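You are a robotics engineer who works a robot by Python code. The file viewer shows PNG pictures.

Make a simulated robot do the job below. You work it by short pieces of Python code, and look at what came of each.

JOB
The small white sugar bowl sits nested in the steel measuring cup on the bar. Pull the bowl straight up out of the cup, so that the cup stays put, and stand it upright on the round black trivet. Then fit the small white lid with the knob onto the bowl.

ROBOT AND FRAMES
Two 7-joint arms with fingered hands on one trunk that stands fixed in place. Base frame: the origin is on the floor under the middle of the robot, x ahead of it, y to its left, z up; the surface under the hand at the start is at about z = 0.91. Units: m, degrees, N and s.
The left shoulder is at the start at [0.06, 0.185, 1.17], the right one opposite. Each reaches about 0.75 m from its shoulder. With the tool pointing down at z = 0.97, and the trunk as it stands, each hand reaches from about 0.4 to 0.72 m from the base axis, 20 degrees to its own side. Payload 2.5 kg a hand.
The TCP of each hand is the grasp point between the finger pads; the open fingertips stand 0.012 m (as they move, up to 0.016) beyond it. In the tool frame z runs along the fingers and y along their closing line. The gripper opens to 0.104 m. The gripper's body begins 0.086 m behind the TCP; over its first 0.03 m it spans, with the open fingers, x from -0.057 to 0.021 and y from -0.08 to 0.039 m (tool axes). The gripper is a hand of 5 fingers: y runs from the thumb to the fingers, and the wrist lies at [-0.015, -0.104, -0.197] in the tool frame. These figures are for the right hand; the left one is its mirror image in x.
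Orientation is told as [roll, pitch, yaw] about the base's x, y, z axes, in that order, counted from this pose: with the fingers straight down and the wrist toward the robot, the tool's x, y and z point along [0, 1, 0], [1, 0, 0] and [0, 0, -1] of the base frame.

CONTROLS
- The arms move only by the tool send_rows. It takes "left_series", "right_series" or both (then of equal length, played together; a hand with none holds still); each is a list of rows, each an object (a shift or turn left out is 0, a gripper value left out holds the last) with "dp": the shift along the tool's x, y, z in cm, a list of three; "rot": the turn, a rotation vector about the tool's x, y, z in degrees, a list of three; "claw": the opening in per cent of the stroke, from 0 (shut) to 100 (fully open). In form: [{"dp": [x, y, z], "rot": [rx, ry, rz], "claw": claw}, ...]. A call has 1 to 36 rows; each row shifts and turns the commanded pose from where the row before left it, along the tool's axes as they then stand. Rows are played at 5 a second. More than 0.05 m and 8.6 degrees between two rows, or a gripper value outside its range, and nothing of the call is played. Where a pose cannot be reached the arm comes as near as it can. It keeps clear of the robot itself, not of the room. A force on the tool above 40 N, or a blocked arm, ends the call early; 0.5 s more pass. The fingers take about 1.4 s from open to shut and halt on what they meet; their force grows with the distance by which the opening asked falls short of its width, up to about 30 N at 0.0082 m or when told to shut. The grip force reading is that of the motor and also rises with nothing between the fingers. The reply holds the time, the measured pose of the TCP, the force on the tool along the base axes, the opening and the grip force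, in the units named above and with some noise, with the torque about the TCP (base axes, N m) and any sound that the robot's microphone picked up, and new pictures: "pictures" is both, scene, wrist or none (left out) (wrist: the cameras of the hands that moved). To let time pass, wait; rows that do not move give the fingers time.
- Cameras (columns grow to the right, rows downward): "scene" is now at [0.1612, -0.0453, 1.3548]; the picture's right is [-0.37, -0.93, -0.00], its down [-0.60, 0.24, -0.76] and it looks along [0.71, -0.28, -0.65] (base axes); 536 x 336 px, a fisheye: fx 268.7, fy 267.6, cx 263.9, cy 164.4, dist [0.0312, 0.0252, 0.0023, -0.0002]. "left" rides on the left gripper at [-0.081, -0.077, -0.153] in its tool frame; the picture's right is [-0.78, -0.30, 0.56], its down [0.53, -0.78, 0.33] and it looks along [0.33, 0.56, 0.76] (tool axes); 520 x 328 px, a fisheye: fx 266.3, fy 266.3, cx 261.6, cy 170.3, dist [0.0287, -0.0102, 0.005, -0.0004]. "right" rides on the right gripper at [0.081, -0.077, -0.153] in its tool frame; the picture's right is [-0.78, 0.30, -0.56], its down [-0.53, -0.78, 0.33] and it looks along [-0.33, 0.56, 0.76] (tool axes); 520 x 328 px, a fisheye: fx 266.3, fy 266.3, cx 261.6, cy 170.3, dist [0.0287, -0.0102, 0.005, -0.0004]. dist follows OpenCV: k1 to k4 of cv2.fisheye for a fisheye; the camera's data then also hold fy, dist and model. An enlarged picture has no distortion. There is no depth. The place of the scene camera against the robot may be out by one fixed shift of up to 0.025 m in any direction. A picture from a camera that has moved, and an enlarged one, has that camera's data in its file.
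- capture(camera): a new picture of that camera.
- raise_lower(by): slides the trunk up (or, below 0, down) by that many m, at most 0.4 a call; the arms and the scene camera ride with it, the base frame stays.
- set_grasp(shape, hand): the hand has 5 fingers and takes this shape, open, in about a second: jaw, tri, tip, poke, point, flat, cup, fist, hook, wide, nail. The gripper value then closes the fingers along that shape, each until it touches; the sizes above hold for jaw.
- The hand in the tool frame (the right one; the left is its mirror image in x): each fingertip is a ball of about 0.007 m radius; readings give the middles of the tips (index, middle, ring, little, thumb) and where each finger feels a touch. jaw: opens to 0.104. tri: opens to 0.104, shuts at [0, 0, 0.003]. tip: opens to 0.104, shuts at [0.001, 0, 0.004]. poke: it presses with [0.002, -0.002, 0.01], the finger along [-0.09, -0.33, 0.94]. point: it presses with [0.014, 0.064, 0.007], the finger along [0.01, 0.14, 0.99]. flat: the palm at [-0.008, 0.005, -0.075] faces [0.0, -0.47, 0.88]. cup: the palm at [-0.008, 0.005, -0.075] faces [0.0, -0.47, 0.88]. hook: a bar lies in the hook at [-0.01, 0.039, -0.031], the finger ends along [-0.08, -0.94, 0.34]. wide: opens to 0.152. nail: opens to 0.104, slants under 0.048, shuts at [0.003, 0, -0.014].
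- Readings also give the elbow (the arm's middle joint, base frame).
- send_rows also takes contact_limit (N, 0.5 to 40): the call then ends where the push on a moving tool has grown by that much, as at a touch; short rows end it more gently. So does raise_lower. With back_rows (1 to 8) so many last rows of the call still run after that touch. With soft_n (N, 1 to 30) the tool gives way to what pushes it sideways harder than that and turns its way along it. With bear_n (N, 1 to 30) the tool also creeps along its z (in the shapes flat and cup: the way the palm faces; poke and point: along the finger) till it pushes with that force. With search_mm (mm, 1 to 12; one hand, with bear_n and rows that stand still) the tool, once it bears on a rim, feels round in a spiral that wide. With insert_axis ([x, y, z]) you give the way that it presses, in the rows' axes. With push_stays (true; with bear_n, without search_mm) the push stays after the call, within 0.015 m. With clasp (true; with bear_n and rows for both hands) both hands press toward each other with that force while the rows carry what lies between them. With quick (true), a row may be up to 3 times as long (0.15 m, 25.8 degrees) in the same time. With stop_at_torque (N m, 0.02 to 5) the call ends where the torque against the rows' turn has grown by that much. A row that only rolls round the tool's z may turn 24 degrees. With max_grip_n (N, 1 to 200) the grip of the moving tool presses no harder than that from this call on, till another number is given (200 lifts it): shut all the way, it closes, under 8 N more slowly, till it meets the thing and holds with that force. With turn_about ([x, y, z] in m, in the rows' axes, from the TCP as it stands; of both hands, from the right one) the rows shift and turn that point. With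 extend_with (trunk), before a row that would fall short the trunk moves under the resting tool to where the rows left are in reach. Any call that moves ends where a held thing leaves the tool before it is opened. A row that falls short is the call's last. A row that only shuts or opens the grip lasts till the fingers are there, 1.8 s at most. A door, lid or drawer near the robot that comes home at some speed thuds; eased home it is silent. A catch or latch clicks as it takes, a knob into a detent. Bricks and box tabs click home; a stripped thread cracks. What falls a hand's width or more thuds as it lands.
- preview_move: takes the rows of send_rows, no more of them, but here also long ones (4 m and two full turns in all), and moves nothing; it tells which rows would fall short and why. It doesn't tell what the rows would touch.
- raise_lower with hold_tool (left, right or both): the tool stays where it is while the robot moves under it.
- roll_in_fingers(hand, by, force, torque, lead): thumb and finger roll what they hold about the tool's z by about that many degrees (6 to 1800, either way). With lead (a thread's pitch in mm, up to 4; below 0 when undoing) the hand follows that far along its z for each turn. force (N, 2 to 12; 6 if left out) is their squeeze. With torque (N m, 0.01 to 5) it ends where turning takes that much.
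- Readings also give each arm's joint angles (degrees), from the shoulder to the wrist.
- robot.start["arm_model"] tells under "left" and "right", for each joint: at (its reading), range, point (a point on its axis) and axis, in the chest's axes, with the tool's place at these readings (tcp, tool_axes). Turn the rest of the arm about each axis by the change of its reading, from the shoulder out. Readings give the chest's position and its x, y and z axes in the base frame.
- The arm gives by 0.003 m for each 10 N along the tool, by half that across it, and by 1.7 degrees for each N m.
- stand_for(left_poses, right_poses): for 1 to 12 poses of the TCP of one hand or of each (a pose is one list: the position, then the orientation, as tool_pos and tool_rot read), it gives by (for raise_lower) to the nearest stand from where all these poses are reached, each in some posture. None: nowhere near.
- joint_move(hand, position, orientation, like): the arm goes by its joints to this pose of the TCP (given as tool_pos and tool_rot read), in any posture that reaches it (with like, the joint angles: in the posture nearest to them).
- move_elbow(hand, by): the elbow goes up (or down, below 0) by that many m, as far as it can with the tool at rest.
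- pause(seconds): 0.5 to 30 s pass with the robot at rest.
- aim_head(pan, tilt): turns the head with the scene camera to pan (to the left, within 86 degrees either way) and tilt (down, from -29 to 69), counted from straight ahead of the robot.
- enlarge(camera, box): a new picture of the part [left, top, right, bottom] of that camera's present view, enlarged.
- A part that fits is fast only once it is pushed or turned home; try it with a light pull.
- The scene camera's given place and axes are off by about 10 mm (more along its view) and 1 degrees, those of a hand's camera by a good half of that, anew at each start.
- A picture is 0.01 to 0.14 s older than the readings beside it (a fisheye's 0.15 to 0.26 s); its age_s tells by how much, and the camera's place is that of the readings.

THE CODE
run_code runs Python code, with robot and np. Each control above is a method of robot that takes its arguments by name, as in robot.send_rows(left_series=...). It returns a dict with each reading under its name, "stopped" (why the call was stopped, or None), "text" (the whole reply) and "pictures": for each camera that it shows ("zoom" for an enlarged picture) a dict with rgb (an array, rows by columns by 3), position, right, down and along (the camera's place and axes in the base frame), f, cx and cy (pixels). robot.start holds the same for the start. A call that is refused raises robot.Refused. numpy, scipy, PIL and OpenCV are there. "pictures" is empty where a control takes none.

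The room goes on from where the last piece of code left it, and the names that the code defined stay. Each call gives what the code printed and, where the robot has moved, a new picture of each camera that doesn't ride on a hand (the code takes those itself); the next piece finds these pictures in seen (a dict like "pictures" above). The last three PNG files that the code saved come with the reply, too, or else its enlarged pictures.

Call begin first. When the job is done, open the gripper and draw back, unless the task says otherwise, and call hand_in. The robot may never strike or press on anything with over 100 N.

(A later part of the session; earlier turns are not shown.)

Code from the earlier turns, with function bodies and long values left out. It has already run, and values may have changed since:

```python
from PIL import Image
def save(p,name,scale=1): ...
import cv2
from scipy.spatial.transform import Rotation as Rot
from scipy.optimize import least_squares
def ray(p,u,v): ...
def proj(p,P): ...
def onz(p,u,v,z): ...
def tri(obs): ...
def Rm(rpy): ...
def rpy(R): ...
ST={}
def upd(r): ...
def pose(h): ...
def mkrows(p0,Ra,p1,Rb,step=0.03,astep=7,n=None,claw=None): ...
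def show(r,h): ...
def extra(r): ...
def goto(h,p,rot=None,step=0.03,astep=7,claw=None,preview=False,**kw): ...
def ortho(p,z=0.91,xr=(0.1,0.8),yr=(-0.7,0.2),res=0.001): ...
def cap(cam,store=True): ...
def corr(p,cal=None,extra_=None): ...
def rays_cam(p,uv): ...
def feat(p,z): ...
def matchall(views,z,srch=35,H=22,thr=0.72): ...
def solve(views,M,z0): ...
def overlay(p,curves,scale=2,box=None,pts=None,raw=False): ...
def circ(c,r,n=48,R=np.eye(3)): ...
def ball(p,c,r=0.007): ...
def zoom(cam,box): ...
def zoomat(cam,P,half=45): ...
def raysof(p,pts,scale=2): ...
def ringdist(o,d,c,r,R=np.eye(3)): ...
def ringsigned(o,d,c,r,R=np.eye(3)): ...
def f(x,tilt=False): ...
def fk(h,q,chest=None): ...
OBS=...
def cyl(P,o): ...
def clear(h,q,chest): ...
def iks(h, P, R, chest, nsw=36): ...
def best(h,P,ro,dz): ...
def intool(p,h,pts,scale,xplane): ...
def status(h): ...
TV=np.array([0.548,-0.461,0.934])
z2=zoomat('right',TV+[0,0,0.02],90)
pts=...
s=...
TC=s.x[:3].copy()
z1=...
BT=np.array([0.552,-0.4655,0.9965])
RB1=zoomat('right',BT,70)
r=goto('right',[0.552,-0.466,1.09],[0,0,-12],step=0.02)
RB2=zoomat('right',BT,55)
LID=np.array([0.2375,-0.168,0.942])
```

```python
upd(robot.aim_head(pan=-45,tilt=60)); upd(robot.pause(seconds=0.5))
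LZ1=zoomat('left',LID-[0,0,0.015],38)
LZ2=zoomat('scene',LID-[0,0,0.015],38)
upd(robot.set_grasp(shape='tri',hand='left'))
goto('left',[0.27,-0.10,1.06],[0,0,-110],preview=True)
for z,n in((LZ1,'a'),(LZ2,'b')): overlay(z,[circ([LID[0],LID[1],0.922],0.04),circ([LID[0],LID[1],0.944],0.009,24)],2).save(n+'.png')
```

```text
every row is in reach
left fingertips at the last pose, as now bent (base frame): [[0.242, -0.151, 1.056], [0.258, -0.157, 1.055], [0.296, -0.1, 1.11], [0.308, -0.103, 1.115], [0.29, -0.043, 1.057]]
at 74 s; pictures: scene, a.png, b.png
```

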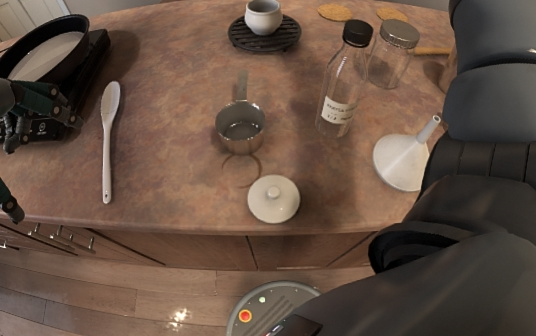

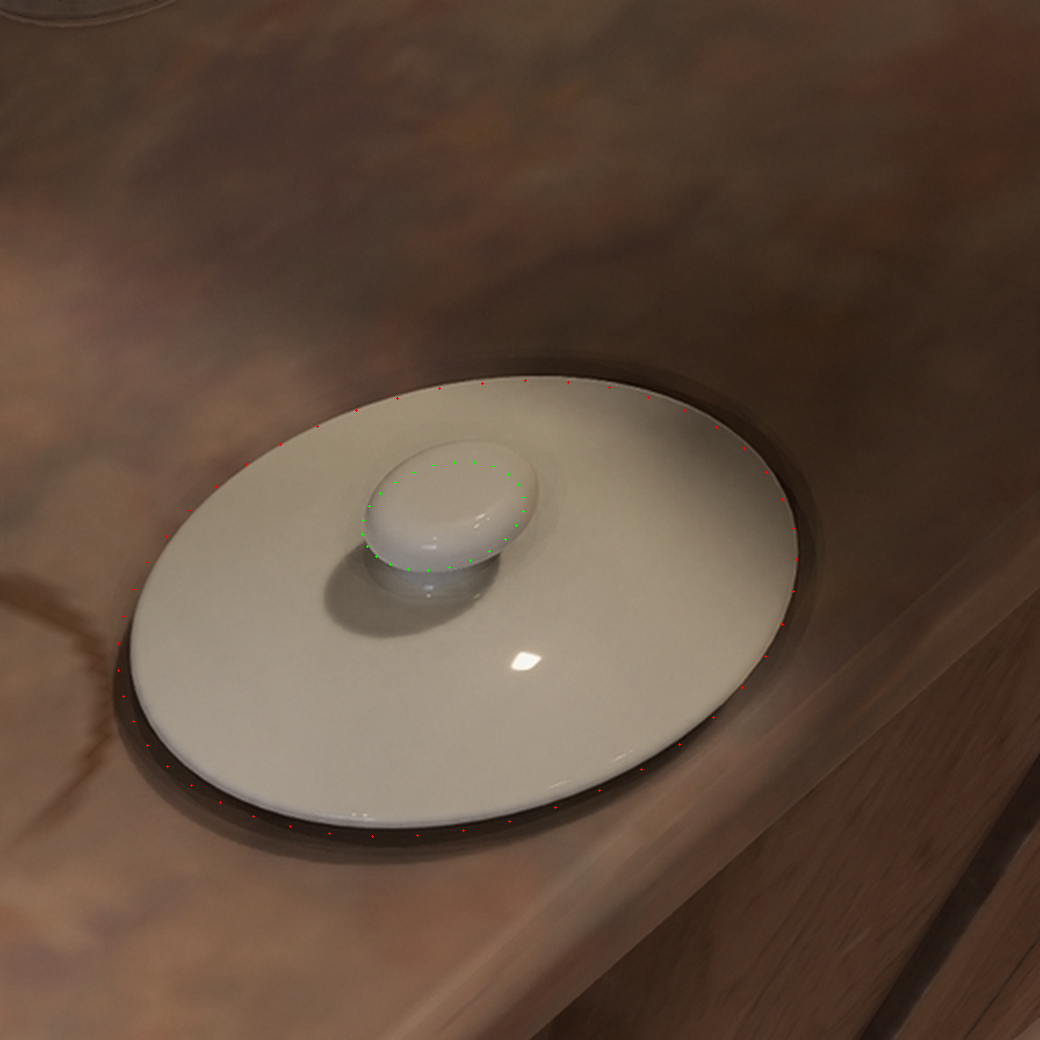

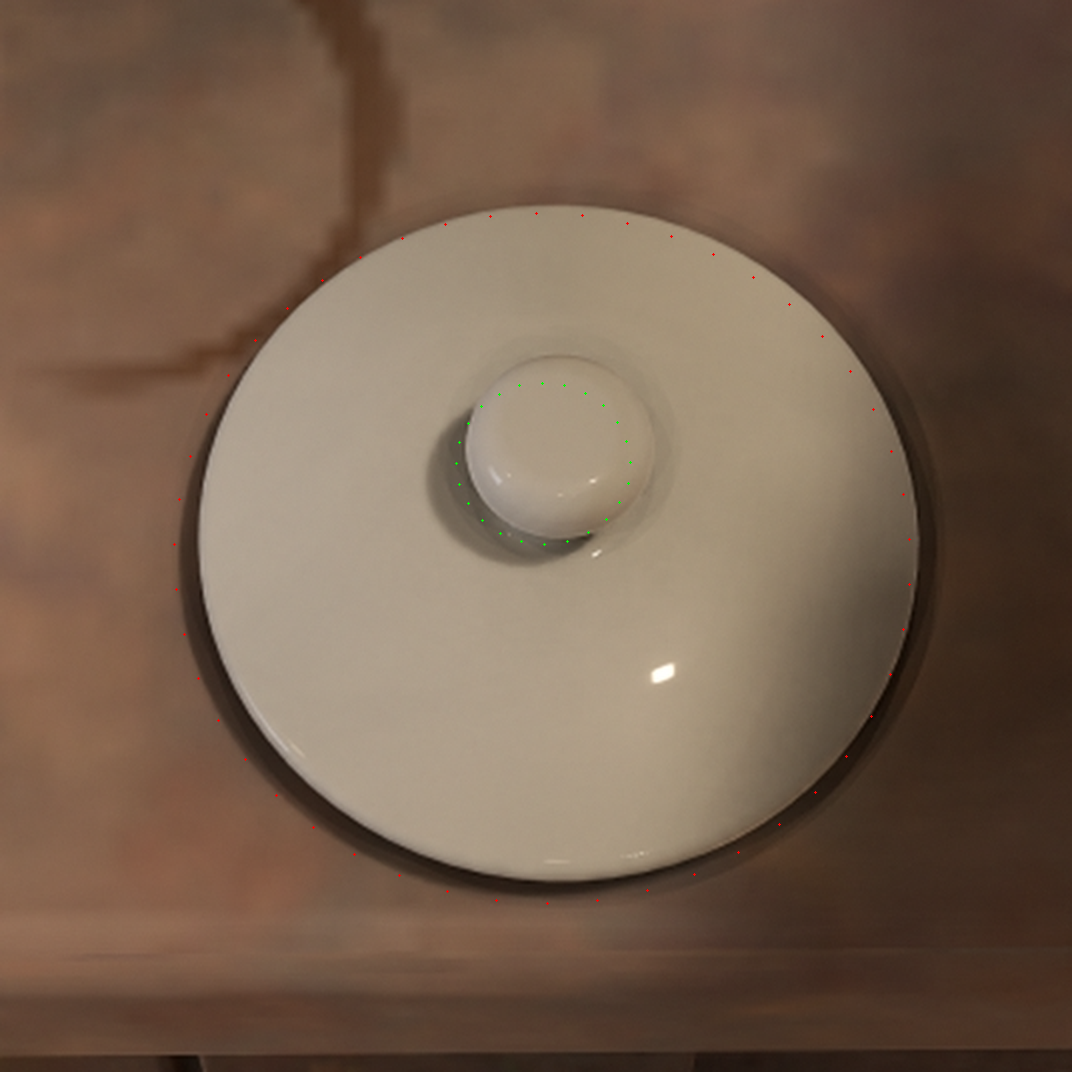

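```python
r=goto('left',[0.27,-0.10,1.06],[0,0,-110],claw=50); status('left')
upd(robot.pause(seconds=0.5)); LZ3=zoomat('left',LID-[0,0,0.015],50)
goto('left',[0.237,-0.169,0.94],[0,0,-115],preview=True)
r=goto('left',[0.237,-0.169,1.0],[0,0,-115],step=0.02); status('left'); print(ST['left_fingertips'])
upd(robot.pause(seconds=0.5)); LZ4=zoomat('left',LID-[0,0,0.015],65)
for z,n in((LZ3,'a'),(LZ4,'b')): overlay(z,[circ([LID[0],LID[1],0.922],0.039),circ([LID[0],LID[1],0.945],0.0096,24)],2).save(n+'.png')
```

```text
left pos [0.2674, -0.0989, 1.06] rot [0.0, 0.2, -109.8] F [-0.2, 1.3, 0.7] T [0.01, -0.02, -0.01] w 0.0513 gf 0.0 stopped None
    left joints allow a turn about the tool's z of: [110.0, -140.0]
left q [92.4, 16.0, -73.1, 111.6, 106.7, -69.4, -13.1] elbow [0.3251, 0.2398, 1.1872] chest [0.0037, -0.0007, 1.1703] clear (np.float64(0.10764193520865896), 'cup', 4)
every row is in reach
left fingertips at the last pose, as now bent (base frame): [[0.217, -0.195, 0.936], [0.232, -0.202, 0.936], [0.264, -0.173, 0.995], [0.276, -0.177, 1.002], [0.253, -0.138, 0.936]]
left pos [0.2397, -0.1698, 0.9995] rot [-0.1, 0.0, -115.1] F [0.5, 0.0, 0.1] T [-0.01, -0.02, 0.0] w 0.0513 gf 0.1 stopped None
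    left joints allow a turn about the tool's z of: [60.0, -80.0]
left q [86.8, 1.5, -81.2, 104.9, 97.1, -63.0, -13.4] elbow [0.3283, 0.1724, 1.1557] chest [0.0045, -0.0034, 1.1702] clear (np.float64(0.06642568948435645), 'bottle', 4)
[[-0.0084, 0.0335, 0.004], [0.0084, 0.0333, 0.0041], [0.0248, -0.0076, -0.0551], [0.0365, -0.0075, -0.0624], [-0.0009, -0.035, 0.0034]]
at 79 s; pictures: scene, a.png, b.png
```

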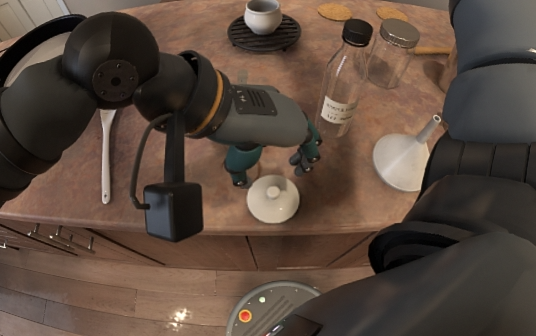

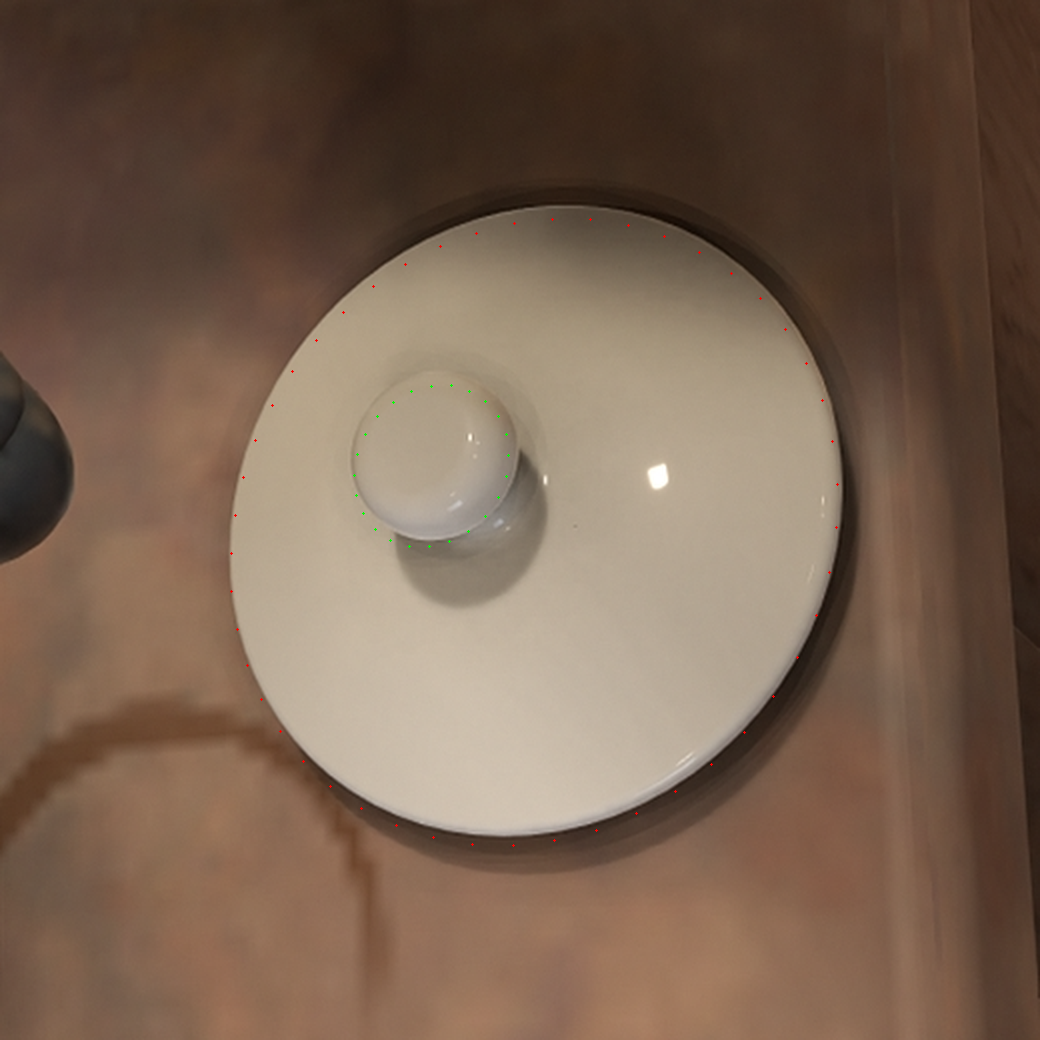

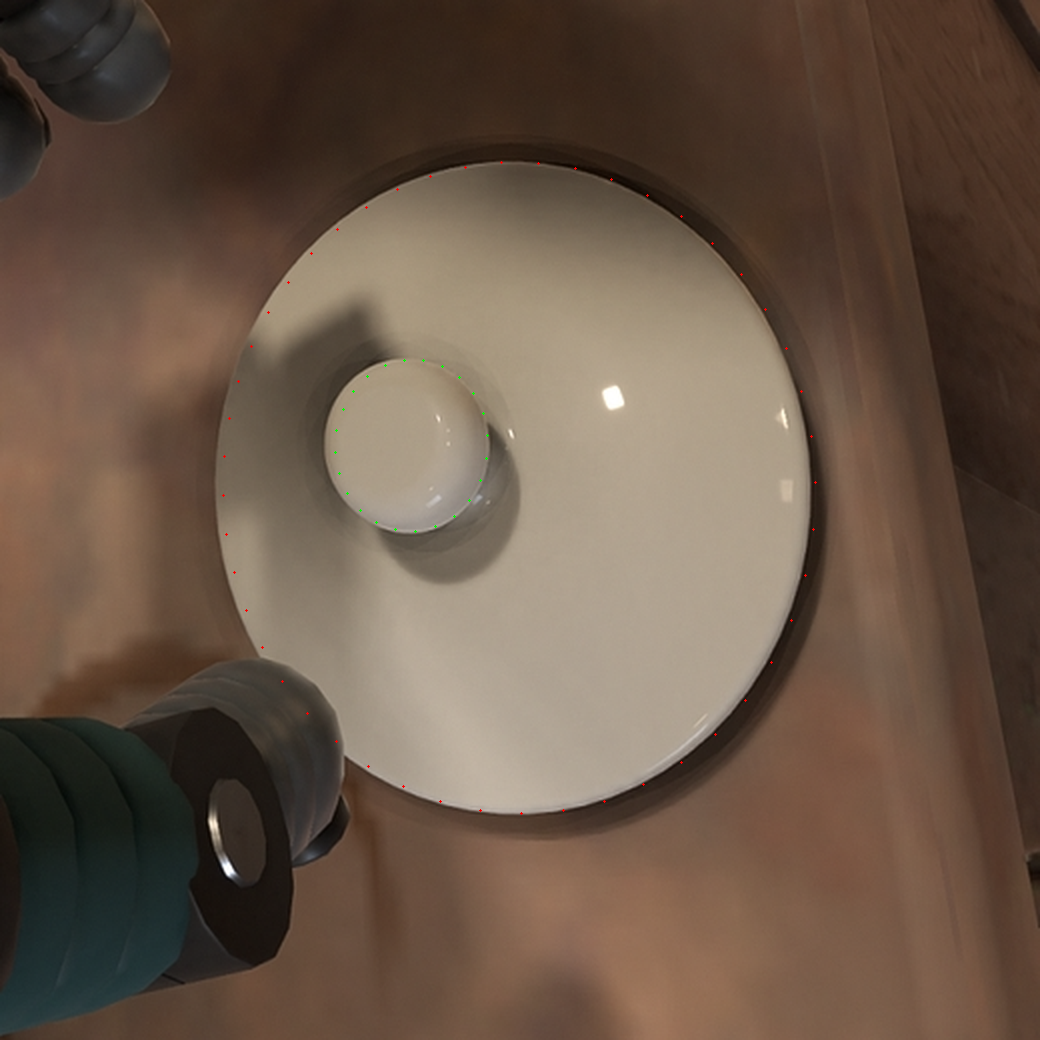

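```python
LID=np.array([0.238,-0.1685,0.9455])
r=goto('left',[LID[0],LID[1],0.966],[0,0,-115],step=0.008,claw=36)
r=goto('left',[LID[0],LID[1],0.9475],[0,0,-115],step=0.002,contact_limit=2.5)
r=upd(robot.pause(seconds=0.5)); show(r,'left'); extra(r); print(ST['left_fingertips'])
P,R=pose('left'); print(R.T@(LID-P))
z1=zoomat('left',LID,60); z2=zoomat('scene',LID,40)
for z,n in((z1,'a'),(z2,'b')): overlay(z,[circ(LID,0.0096,24),circ(P+R@[0,0,0.002],0.001,8)],2).save(n+'.png')
```

```text
left pos [0.2377, -0.1673, 0.9655] rot [-0.1, -0.1, -115.1] F [-0.3, -0.1, -0.3] T [0.0, 0.01, -0.02] w 0.0376 gf 0.1 stopped None
    left joints allow a turn about the tool's z of: [60.0, -70.0]
left pos [0.2382, -0.1694, 0.9486] rot [-0.1, -0.1, -115.1] F [0.2, -0.8, 1.3] T [-0.02, 0.02, 0.0] w 0.0376 gf 0.0 stopped None
    left joints allow a turn about the tool's z of: [60.0, -70.0]
left pos [0.238, -0.1694, 0.9488] rot [-0.1, -0.1, -115.1] F [-1.1, -0.1, 0.6] T [-0.02, -0.01, 0.01] w 0.0376 gf 0.0 stopped None
    left_mean force: [0.08, -0.18, -0.43]
    right_mean force: [-0.11, 0.0, -0.01]
[[-0.0084, 0.0252, 0.0045], [0.0095, 0.0259, 0.0037], [0.0248, -0.0076, -0.0551], [0.0365, -0.0075, -0.0624], [-0.0002, -0.0262, 0.0028]]
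[-0.0004 -0.0008  0.0033]
at 83 s; pictures: scene, a.png, b.png
```

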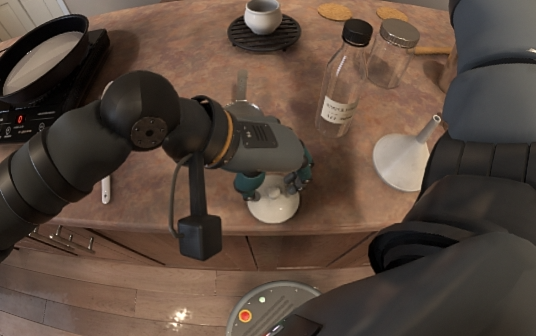

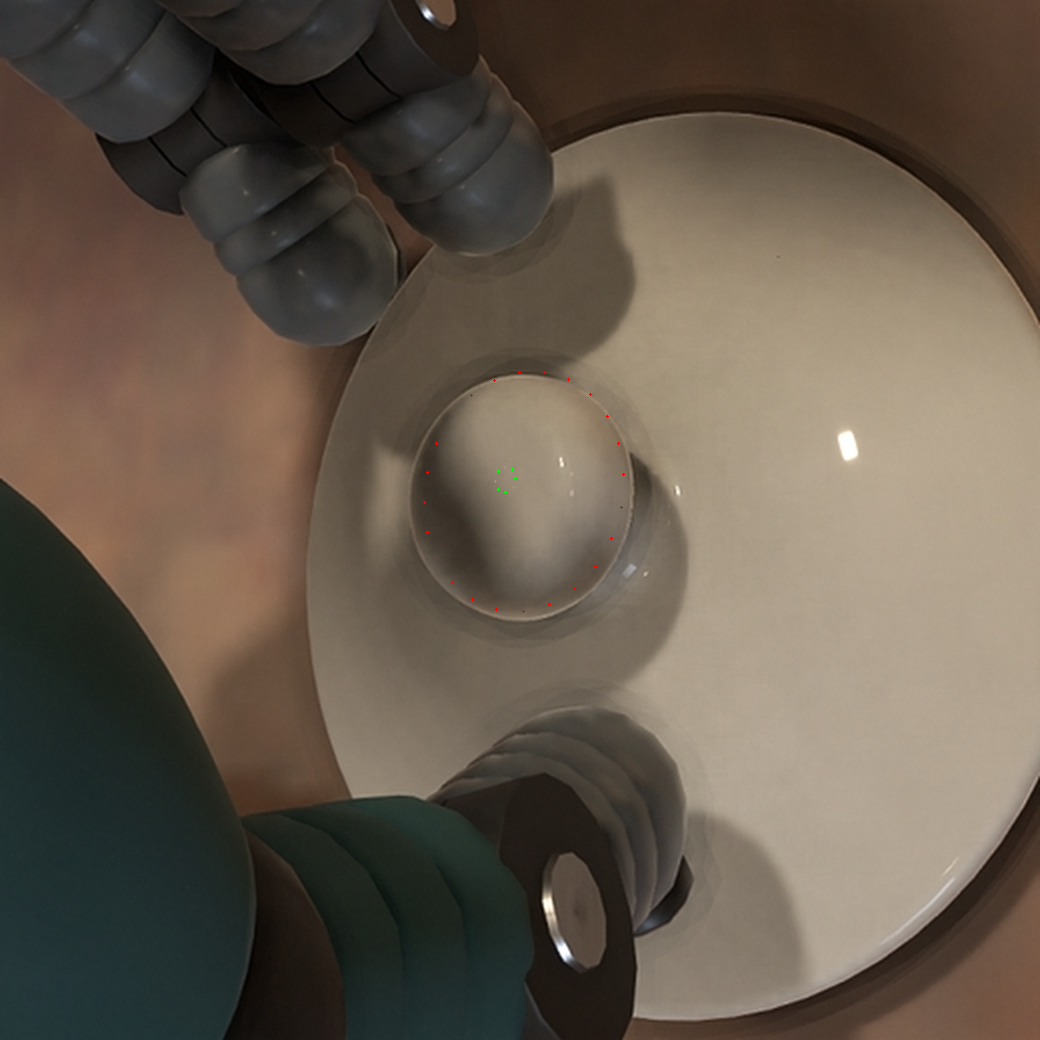

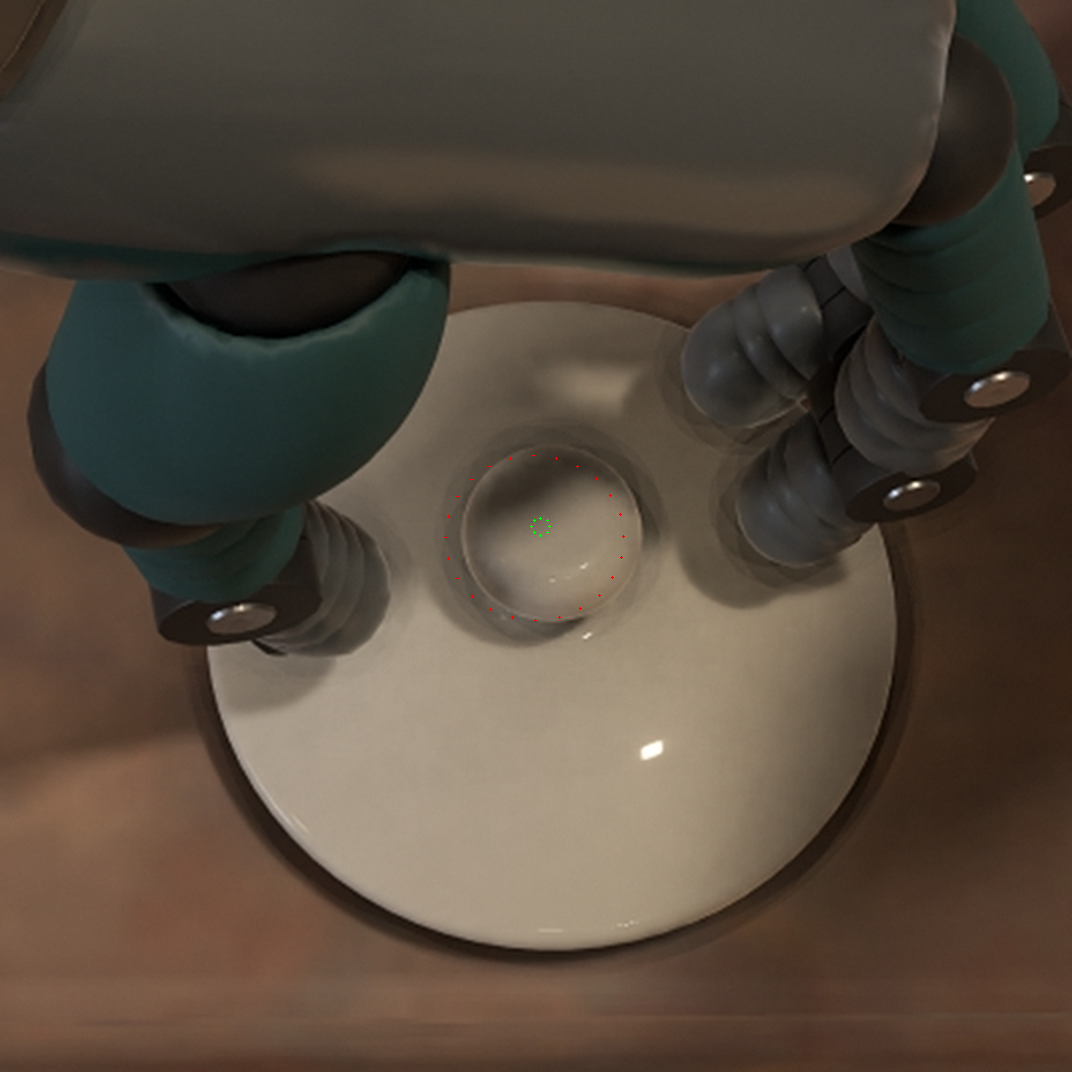

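```python
r=upd(robot.send_rows(left_series=[{'dp':[0,0,0.1]}]*2+[{}]*2,contact_limit=2.5)); show(r,'left')
r=upd(robot.send_rows(left_series=[{'claw':0},{},{},{}],max_grip_n=7)); show(r,'left'); extra(r); print(ST['left_fingertips'])
GL=pose('left')
A=zoom('left',[190,130,400,328])
r=upd(robot.send_rows(left_series=[{'dp':[0,0,-0.2]}]*5+[{}]*4)); show(r,'left'); extra(r)
B=zoom('left',[190,130,400,328])
Image.fromarray(np.hstack([A['rgb'],B['rgb']])).resize((1560,780),Image.LANCZOS).save('a.png')
save(zoomat('scene',LID,40),'b.png',1.5)
```

```text
left pos [0.2363, -0.1684, 0.9464] rot [-0.1, -0.1, -115.1] F [-0.3, 0.2, 0.2] T [0.0, -0.02, 0.01] w 0.0376 gf 0.0 stopped None
left pos [0.2364, -0.1683, 0.9465] rot [-0.1, -0.1, -115.1] F [0.4, 0.4, -0.2] T [0.01, 0.0, 0.0] w 0.0124 gf 5.7 stopped None
    left_mean force: [0.06, -0.04, 0.16]
    left_touch: [[-0.005, 0.0082, 0.0036], [0.0061, 0.0073, 0.0042], -, -, [-0.0008, -0.0097, 0.0027]]
    right_mean force: [-0.08, -0.1, -0.12]
    left joints allow a turn about the tool's z of: [60.0, -70.0]
[[-0.0082, 0.0122, 0.0037], [0.0097, 0.0123, 0.0037], [0.025, -0.0086, -0.062], [0.0363, -0.0082, -0.0672], [0.0005, -0.0162, 0.0031]]
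left pos [0.2366, -0.17, 0.9563] rot [-0.1, -0.1, -115.1] F [0.1, 0.6, -0.4] T [0.0, 0.01, 0.02] w 0.0115 gf 6.8 stopped None
    left_mean force: [0.22, 0.25, -0.14]
    left_touch: [[-0.0064, 0.0073, 0.004], [0.0057, 0.0068, 0.0044], -, -, [-0.0006, -0.0102, 0.0033]]
    right_mean force: [0.16, -0.11, 0.08]
    left joints allow a turn about the tool's z of: [60.0, -70.0]
at 88 s; pictures: scene, a.png, b.png
```

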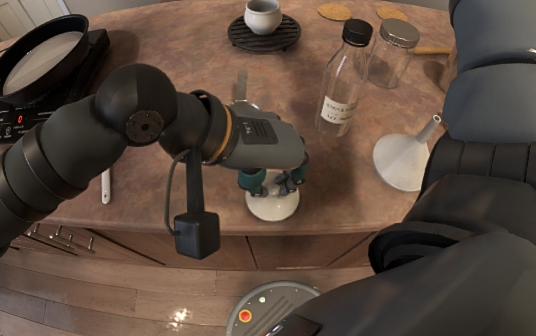

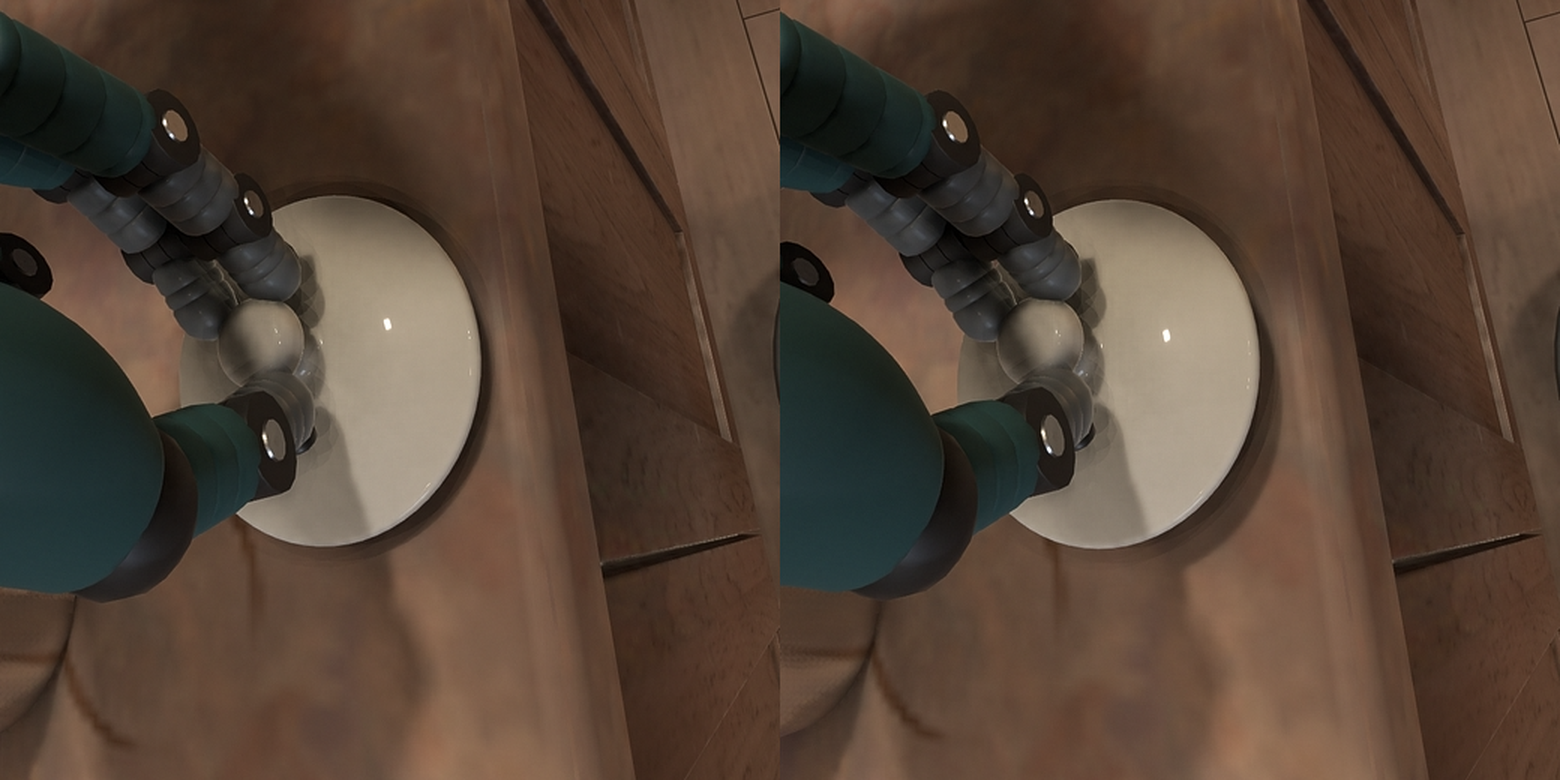

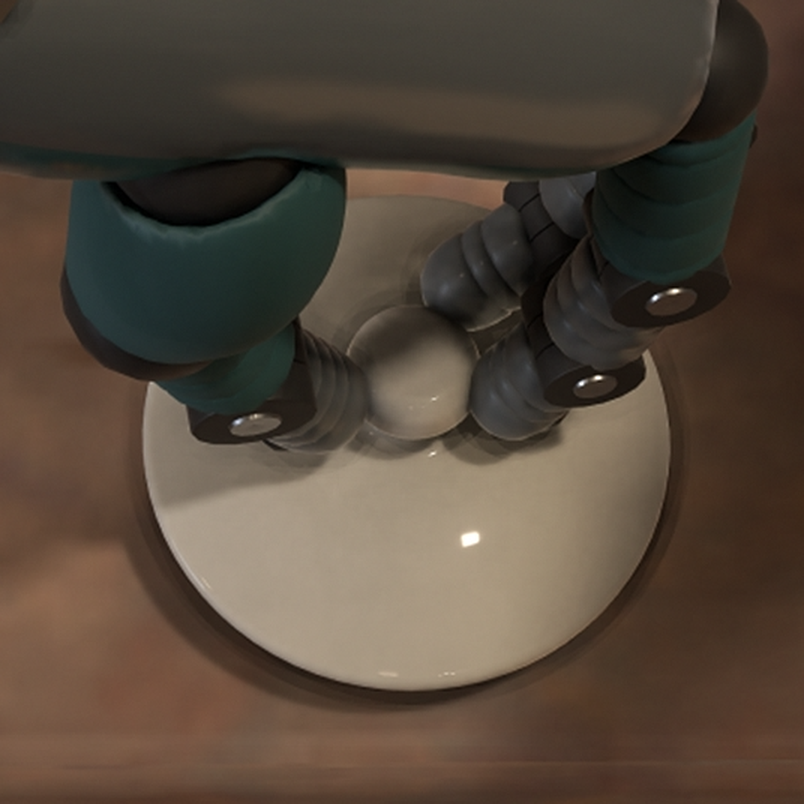

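```python
SP=np.array([0.465,-0.16])
p0,Ra=pose('left'); p1=np.array([0.245,-0.165,1.025]); p2=np.array([0.35,-0.13,1.025]); R2=Rm([0,0,-90]); p3=np.array([*SP,1.02]); R3=Rm([0,0,-60])
rows=mkrows(p0,Ra,p1,Ra)+mkrows(p1,Ra,p2,R2)+mkrows(p2,R2,p3,R3)+mkrows(p3,R3,[*SP,0.945],R3)
r=robot.preview_move(left_series=rows); print(r['text'])
if r['text'].startswith('every row'):
    r=goto('left',p1,Ra,step=0.012)
    if not r['stopped']: r=goto('left',p2,R2,step=0.015,astep=4)
    if not r['stopped']: r=goto('left',p3,R3,step=0.015,astep=4)
    status('left'); upd(robot.aim_head(pan=-25,tilt=48))
    C=zoom('left',[190,130,400,328]); save(C,'a.png',1.5)
    save(zoomat('scene',[*SP,0.98],50),'b.png',1.5)
```

```text
every row is in reach
left fingertips at the last pose, as now bent (base frame): [[0.465, -0.173, 0.942], [0.48, -0.164, 0.943], [0.486, -0.142, 1.013], [0.495, -0.134, 1.018], [0.458, -0.144, 0.944]]
left pos [0.2416, -0.1666, 0.9835] rot [-0.1, -0.1, -115.1] F [0.0, -1.0, 0.2] T [0.02, 0.0, 0.01] w 0.0 gf 1.0 stopped stopped in row 4 (left hand): the held thing left the tool; the commanded pose is now the measured one
    left joints allow a turn about the tool's z of: [60.0, -80.0]
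    stopped in row 4 (left hand): the held thing left the tool; the commanded pose is now the measured one
left q [84.2, 2.2, -82.4, 105.3, 94.7, -62.4, -14.2] elbow [0.3317, 0.1737, 1.1459] chest [0.0045, -0.0031, 1.1702] clear (np.float64(0.06100643021548474), 'cup', 4)
at 90 s; pictures: scene, a.png, b.png
```

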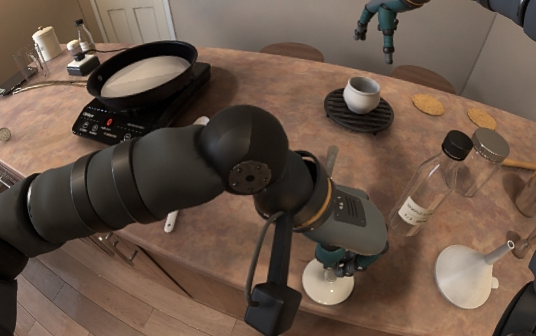

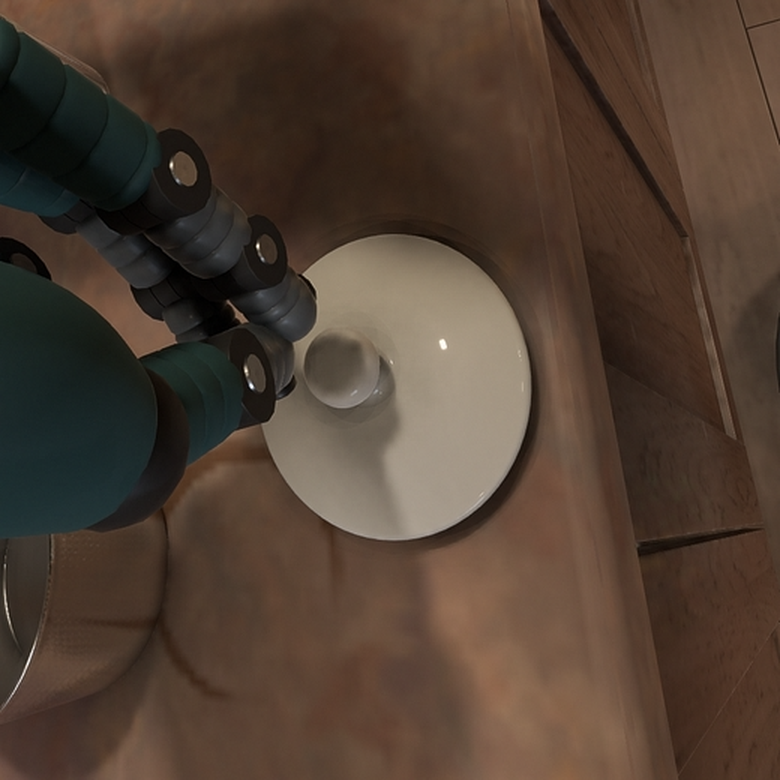

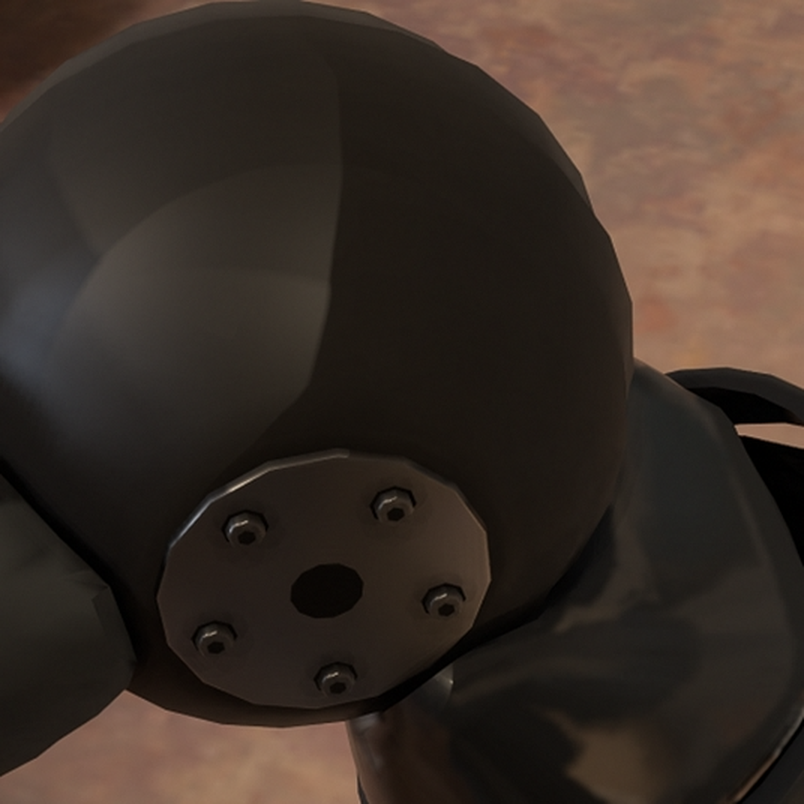

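```python
r=goto('left',[0.24,-0.167,1.0],[0,0,-115],step=0.01,claw=40)
upd(robot.aim_head(pan=-45,tilt=60)); upd(robot.pause(seconds=0.5))
z1=zoomat('left',LID-[0,0,0.015],65); z2=zoomat('scene',LID-[0,0,0.015],38)
for z,n in((z1,'a'),(z2,'b')): overlay(z,[circ([LID[0],LID[1],0.9225],0.039),circ(LID,0.0102,24)],2).save(n+'.png')
```

```text
left pos [0.2394, -0.1674, 0.9983] rot [-0.1, -0.1, -115.1] F [0.3, -0.8, 0.3] T [0.01, -0.01, -0.01] w 0.0367 gf 0.0 stopped None
    left joints allow a turn about the tool's z of: [60.0, -80.0]
at 93 s; pictures: scene, a.png, b.png
```

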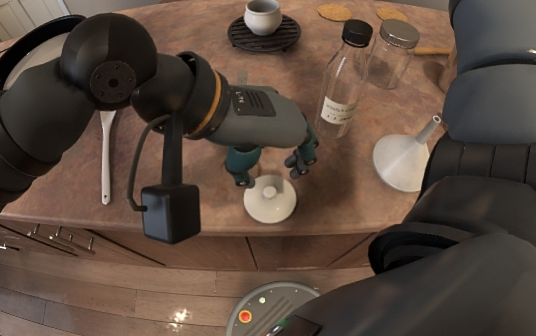

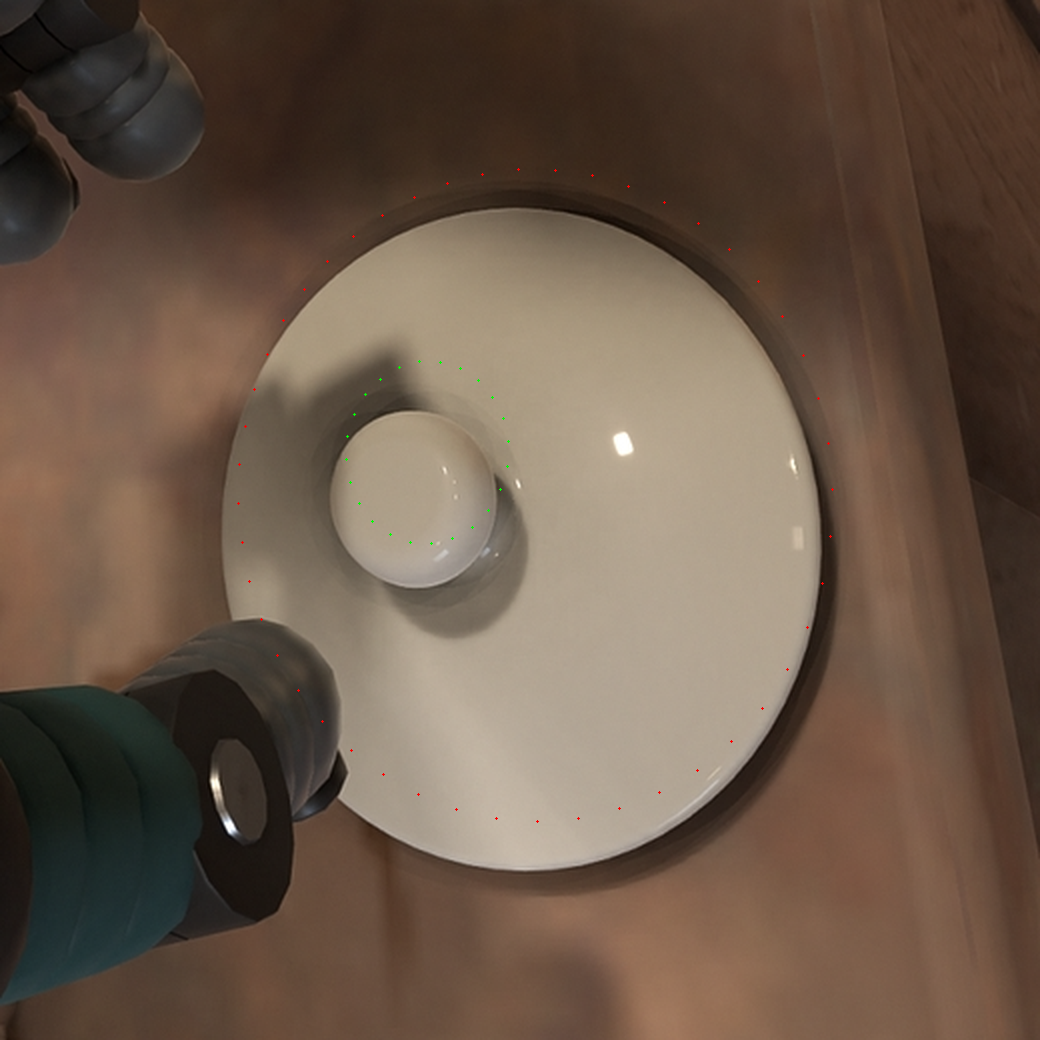

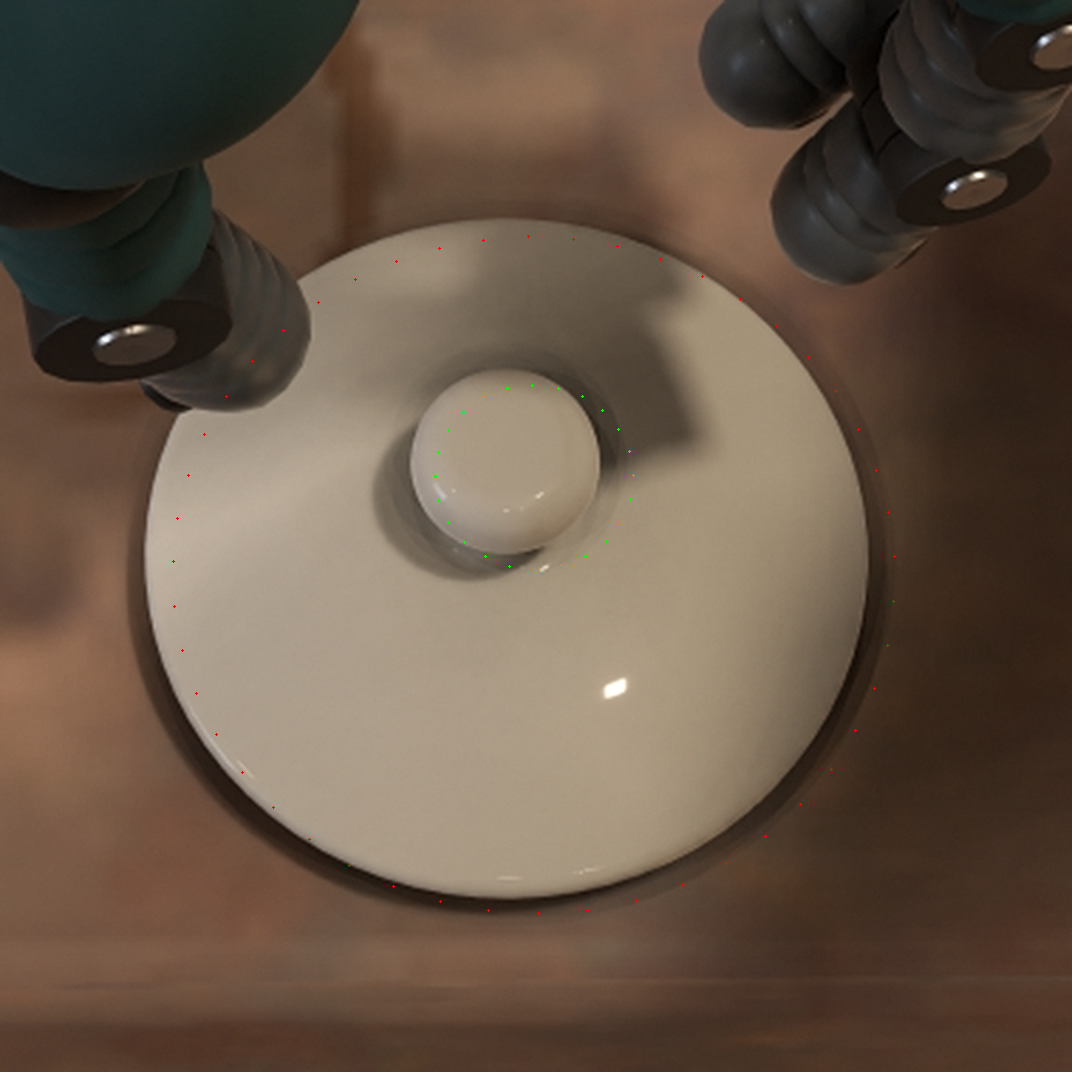

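```python
from scipy.ndimage import map_coordinates
def edgepts(p,c,r,R=np.eye(3),span=0.006,n=72,minstep=12):
    q=corr(p); g=cv2.GaussianBlur(p['rgb'][...,1].astype(np.float32)*0.5+p['rgb'][...,2].astype(np.float32)*0.5,(0,0),0.8); out=[]
    s=np.linspace(-span,span,121)
    for t in np.linspace(0,2*np.pi,n,endpoint=False):
        e=R@np.array([np.cos(t),np.sin(t),0]); uv=proj(q,c+(r+s)[:,None]*e)
        if (uv<1).any() or (uv[:,0]>g.shape[1]-2).any() or (uv[:,1]>g.shape[0]-2).any(): continue
        v=map_coordinates(g,[uv[:,1],uv[:,0]],order=1); d=v[:-8]-v[8:]; k=np.argmax(d)
        if d[k]>minstep and 0<k<len(d)-1: out.append(uv[k+4])
    return np.array(out)
def fitring(ps,c,r,R=np.eye(3),mode='xy',span=0.007):
    c=np.array(c,float); R=R.copy()
    for sp in(span,0.003,0.0015):
        rs=[];E=[]
        for p in ps:
            q=corr(p); e=edgepts(p,c,r,R,sp); E.append(e); rs+=[(q['position'],ray(q,u,v)) for u,v in e]
        O=np.array([a for a,b in rs]);D=np.array([b for a,b in rs])
        def un(x):
            cc=c.copy(); RR=R; rr=r; cc[:2]+=x[:2]
            if 'z' in mode: cc[2]+=x[2]
            if 't' in mode: RR=Rot.from_rotvec([x[3]*25,x[4]*25,0]).as_matrix()@R
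            if 'r' in mode: rr=r+x[5]
            return cc,rr,RR
        def f(x):
            cc,rr,RR=un(x); n=RR[:,2]; X=O+D*(((cc-O)@n)/(D@n))[:,None]
            return np.concatenate([(np.linalg.norm(X-cc,axis=1)-rr)*1000,x*1.0])
        s=least_squares(f,np.zeros(6),loss='cauchy',f_scale=0.25,x_scale=0.001); c,r,R=un(s.x)
    e=abs(s.fun[:-6]); return c,r,R,(int((e<0.3).sum()),len(e),round(float(np.median(e)),3))
print(fitring([LZ1,LZ3,LZ4],[0.238,-0.1685,0.9225],0.039,mode='xyzr'))
print(fitring([LZ4],[0.238,-0.1685,0.9225],0.039,mode='xy'))
c1=fitring([z1],[0.241,-0.164,0.9225],0.039,mode='xy'); print(c1)
print(fitring([z2],[0.241,-0.164,0.9225],0.039,mode='xy'))
LID=np.array([*c1[0][:2],0.9455])
r=goto('left',[LID[0],LID[1],0.962],[0,0,-115],step=0.008,claw=29)
r=goto('left',[LID[0],LID[1],0.952],[0,0,-115],step=0.002,contact_limit=2.5)
r=upd(robot.send_rows(left_series=[{'dp':[0,0,0.05]}]*34,contact_limit=2.0)); show(r,'left'); extra(r)
r=upd(robot.pause(seconds=0.5)); show(r,'left'); extra(r); print(ST['left_fingertips'])
P,R=pose('left'); print(R.T@(LID-P))
z1=zoomat('left',LID,60); z2=zoomat('scene',LID,40)
for z,n in((z1,'a'),(z2,'b')): overlay(z,[circ(LID,0.0096,24)],2).save(n+'.png')
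```

```text
(array([ 0.2365, -0.1685,  0.9226]), np.float64(0.039348277148311274), array([[1., 0., 0.],
       [0., 1., 0.],
       [0., 0., 1.]]), (129, 184, 0.181))
(array([ 0.2379, -0.1684,  0.9225]), 0.039, array([[1., 0., 0.],
       [0., 1., 0.],
       [0., 0., 1.]]), (59, 60, 0.101))
(array([ 0.243 , -0.1665,  0.9225]), 0.039, array([[1., 0., 0.],
       [0., 1., 0.],
       [0., 0., 1.]]), (42, 57, 0.11))
(array([ 0.2413, -0.1677,  0.9225]), 0.039, array([[1., 0., 0.],
       [0., 1., 0.],
       [0., 0., 1.]]), (44, 60, 0.134))
left pos [0.2433, -0.166, 0.9631] rot [-0.1, 0.0, -115.1] F [-0.2, 0.2, 0.6] T [-0.01, -0.02, -0.01] w 0.0301 gf 0.1 stopped None
    left joints allow a turn about the tool's z of: [60.0, -80.0]
left pos [0.2434, -0.167, 0.9524] rot [0.3, -0.2, -114.5] F [-0.2, -0.2, -0.2] T [0.01, -0.02, 0.03] w 0.0301 gf 0.1 stopped None
    left joints allow a turn about the tool's z of: [60.0, -80.0]
left pos [0.2424, -0.1672, 0.9366] rot [0.3, -0.3, -114.5] F [-0.9, -0.5, 2.1] T [-0.04, 0.0, 0.01] w 0.0302 gf 0.0 stopped stopped in row 34 (left hand): the force on the tool changed by as much as was asked; the commanded pose now lies on the row's line, as far along as the tool got
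    left_touch: [-, [0.0048, 0.0205, 0.0122], -, -, -]
    left joints allow a turn about the tool's z of: [60.0, -80.0]
    stopped in row 34 (left hand): the force on the tool changed by as much as was asked; the commanded pose now lies on the row's line, as far along as the tool got
left pos [0.2426, -0.1671, 0.9361] rot [0.3, -0.3, -114.5] F [0.8, -0.5, 0.6] T [-0.03, -0.01, 0.01] w 0.0302 gf 0.2 stopped None
    left_mean force: [0.13, -0.87, 1.89]
    left_touch: [-, [0.0048, 0.0203, 0.0118], -, -, -]
    right_mean force: [0.06, -0.1, -0.02]
[[-0.0083, 0.0222, 0.004], [0.0091, 0.0221, 0.0046], [0.0252, -0.0072, -0.0543], [0.0353, -0.0083, -0.0618], [0.0001, -0.0226, 0.0029]]
[ 0.0002 -0.0007 -0.0094]
at 104 s; pictures: scene, a.png, b.png
```

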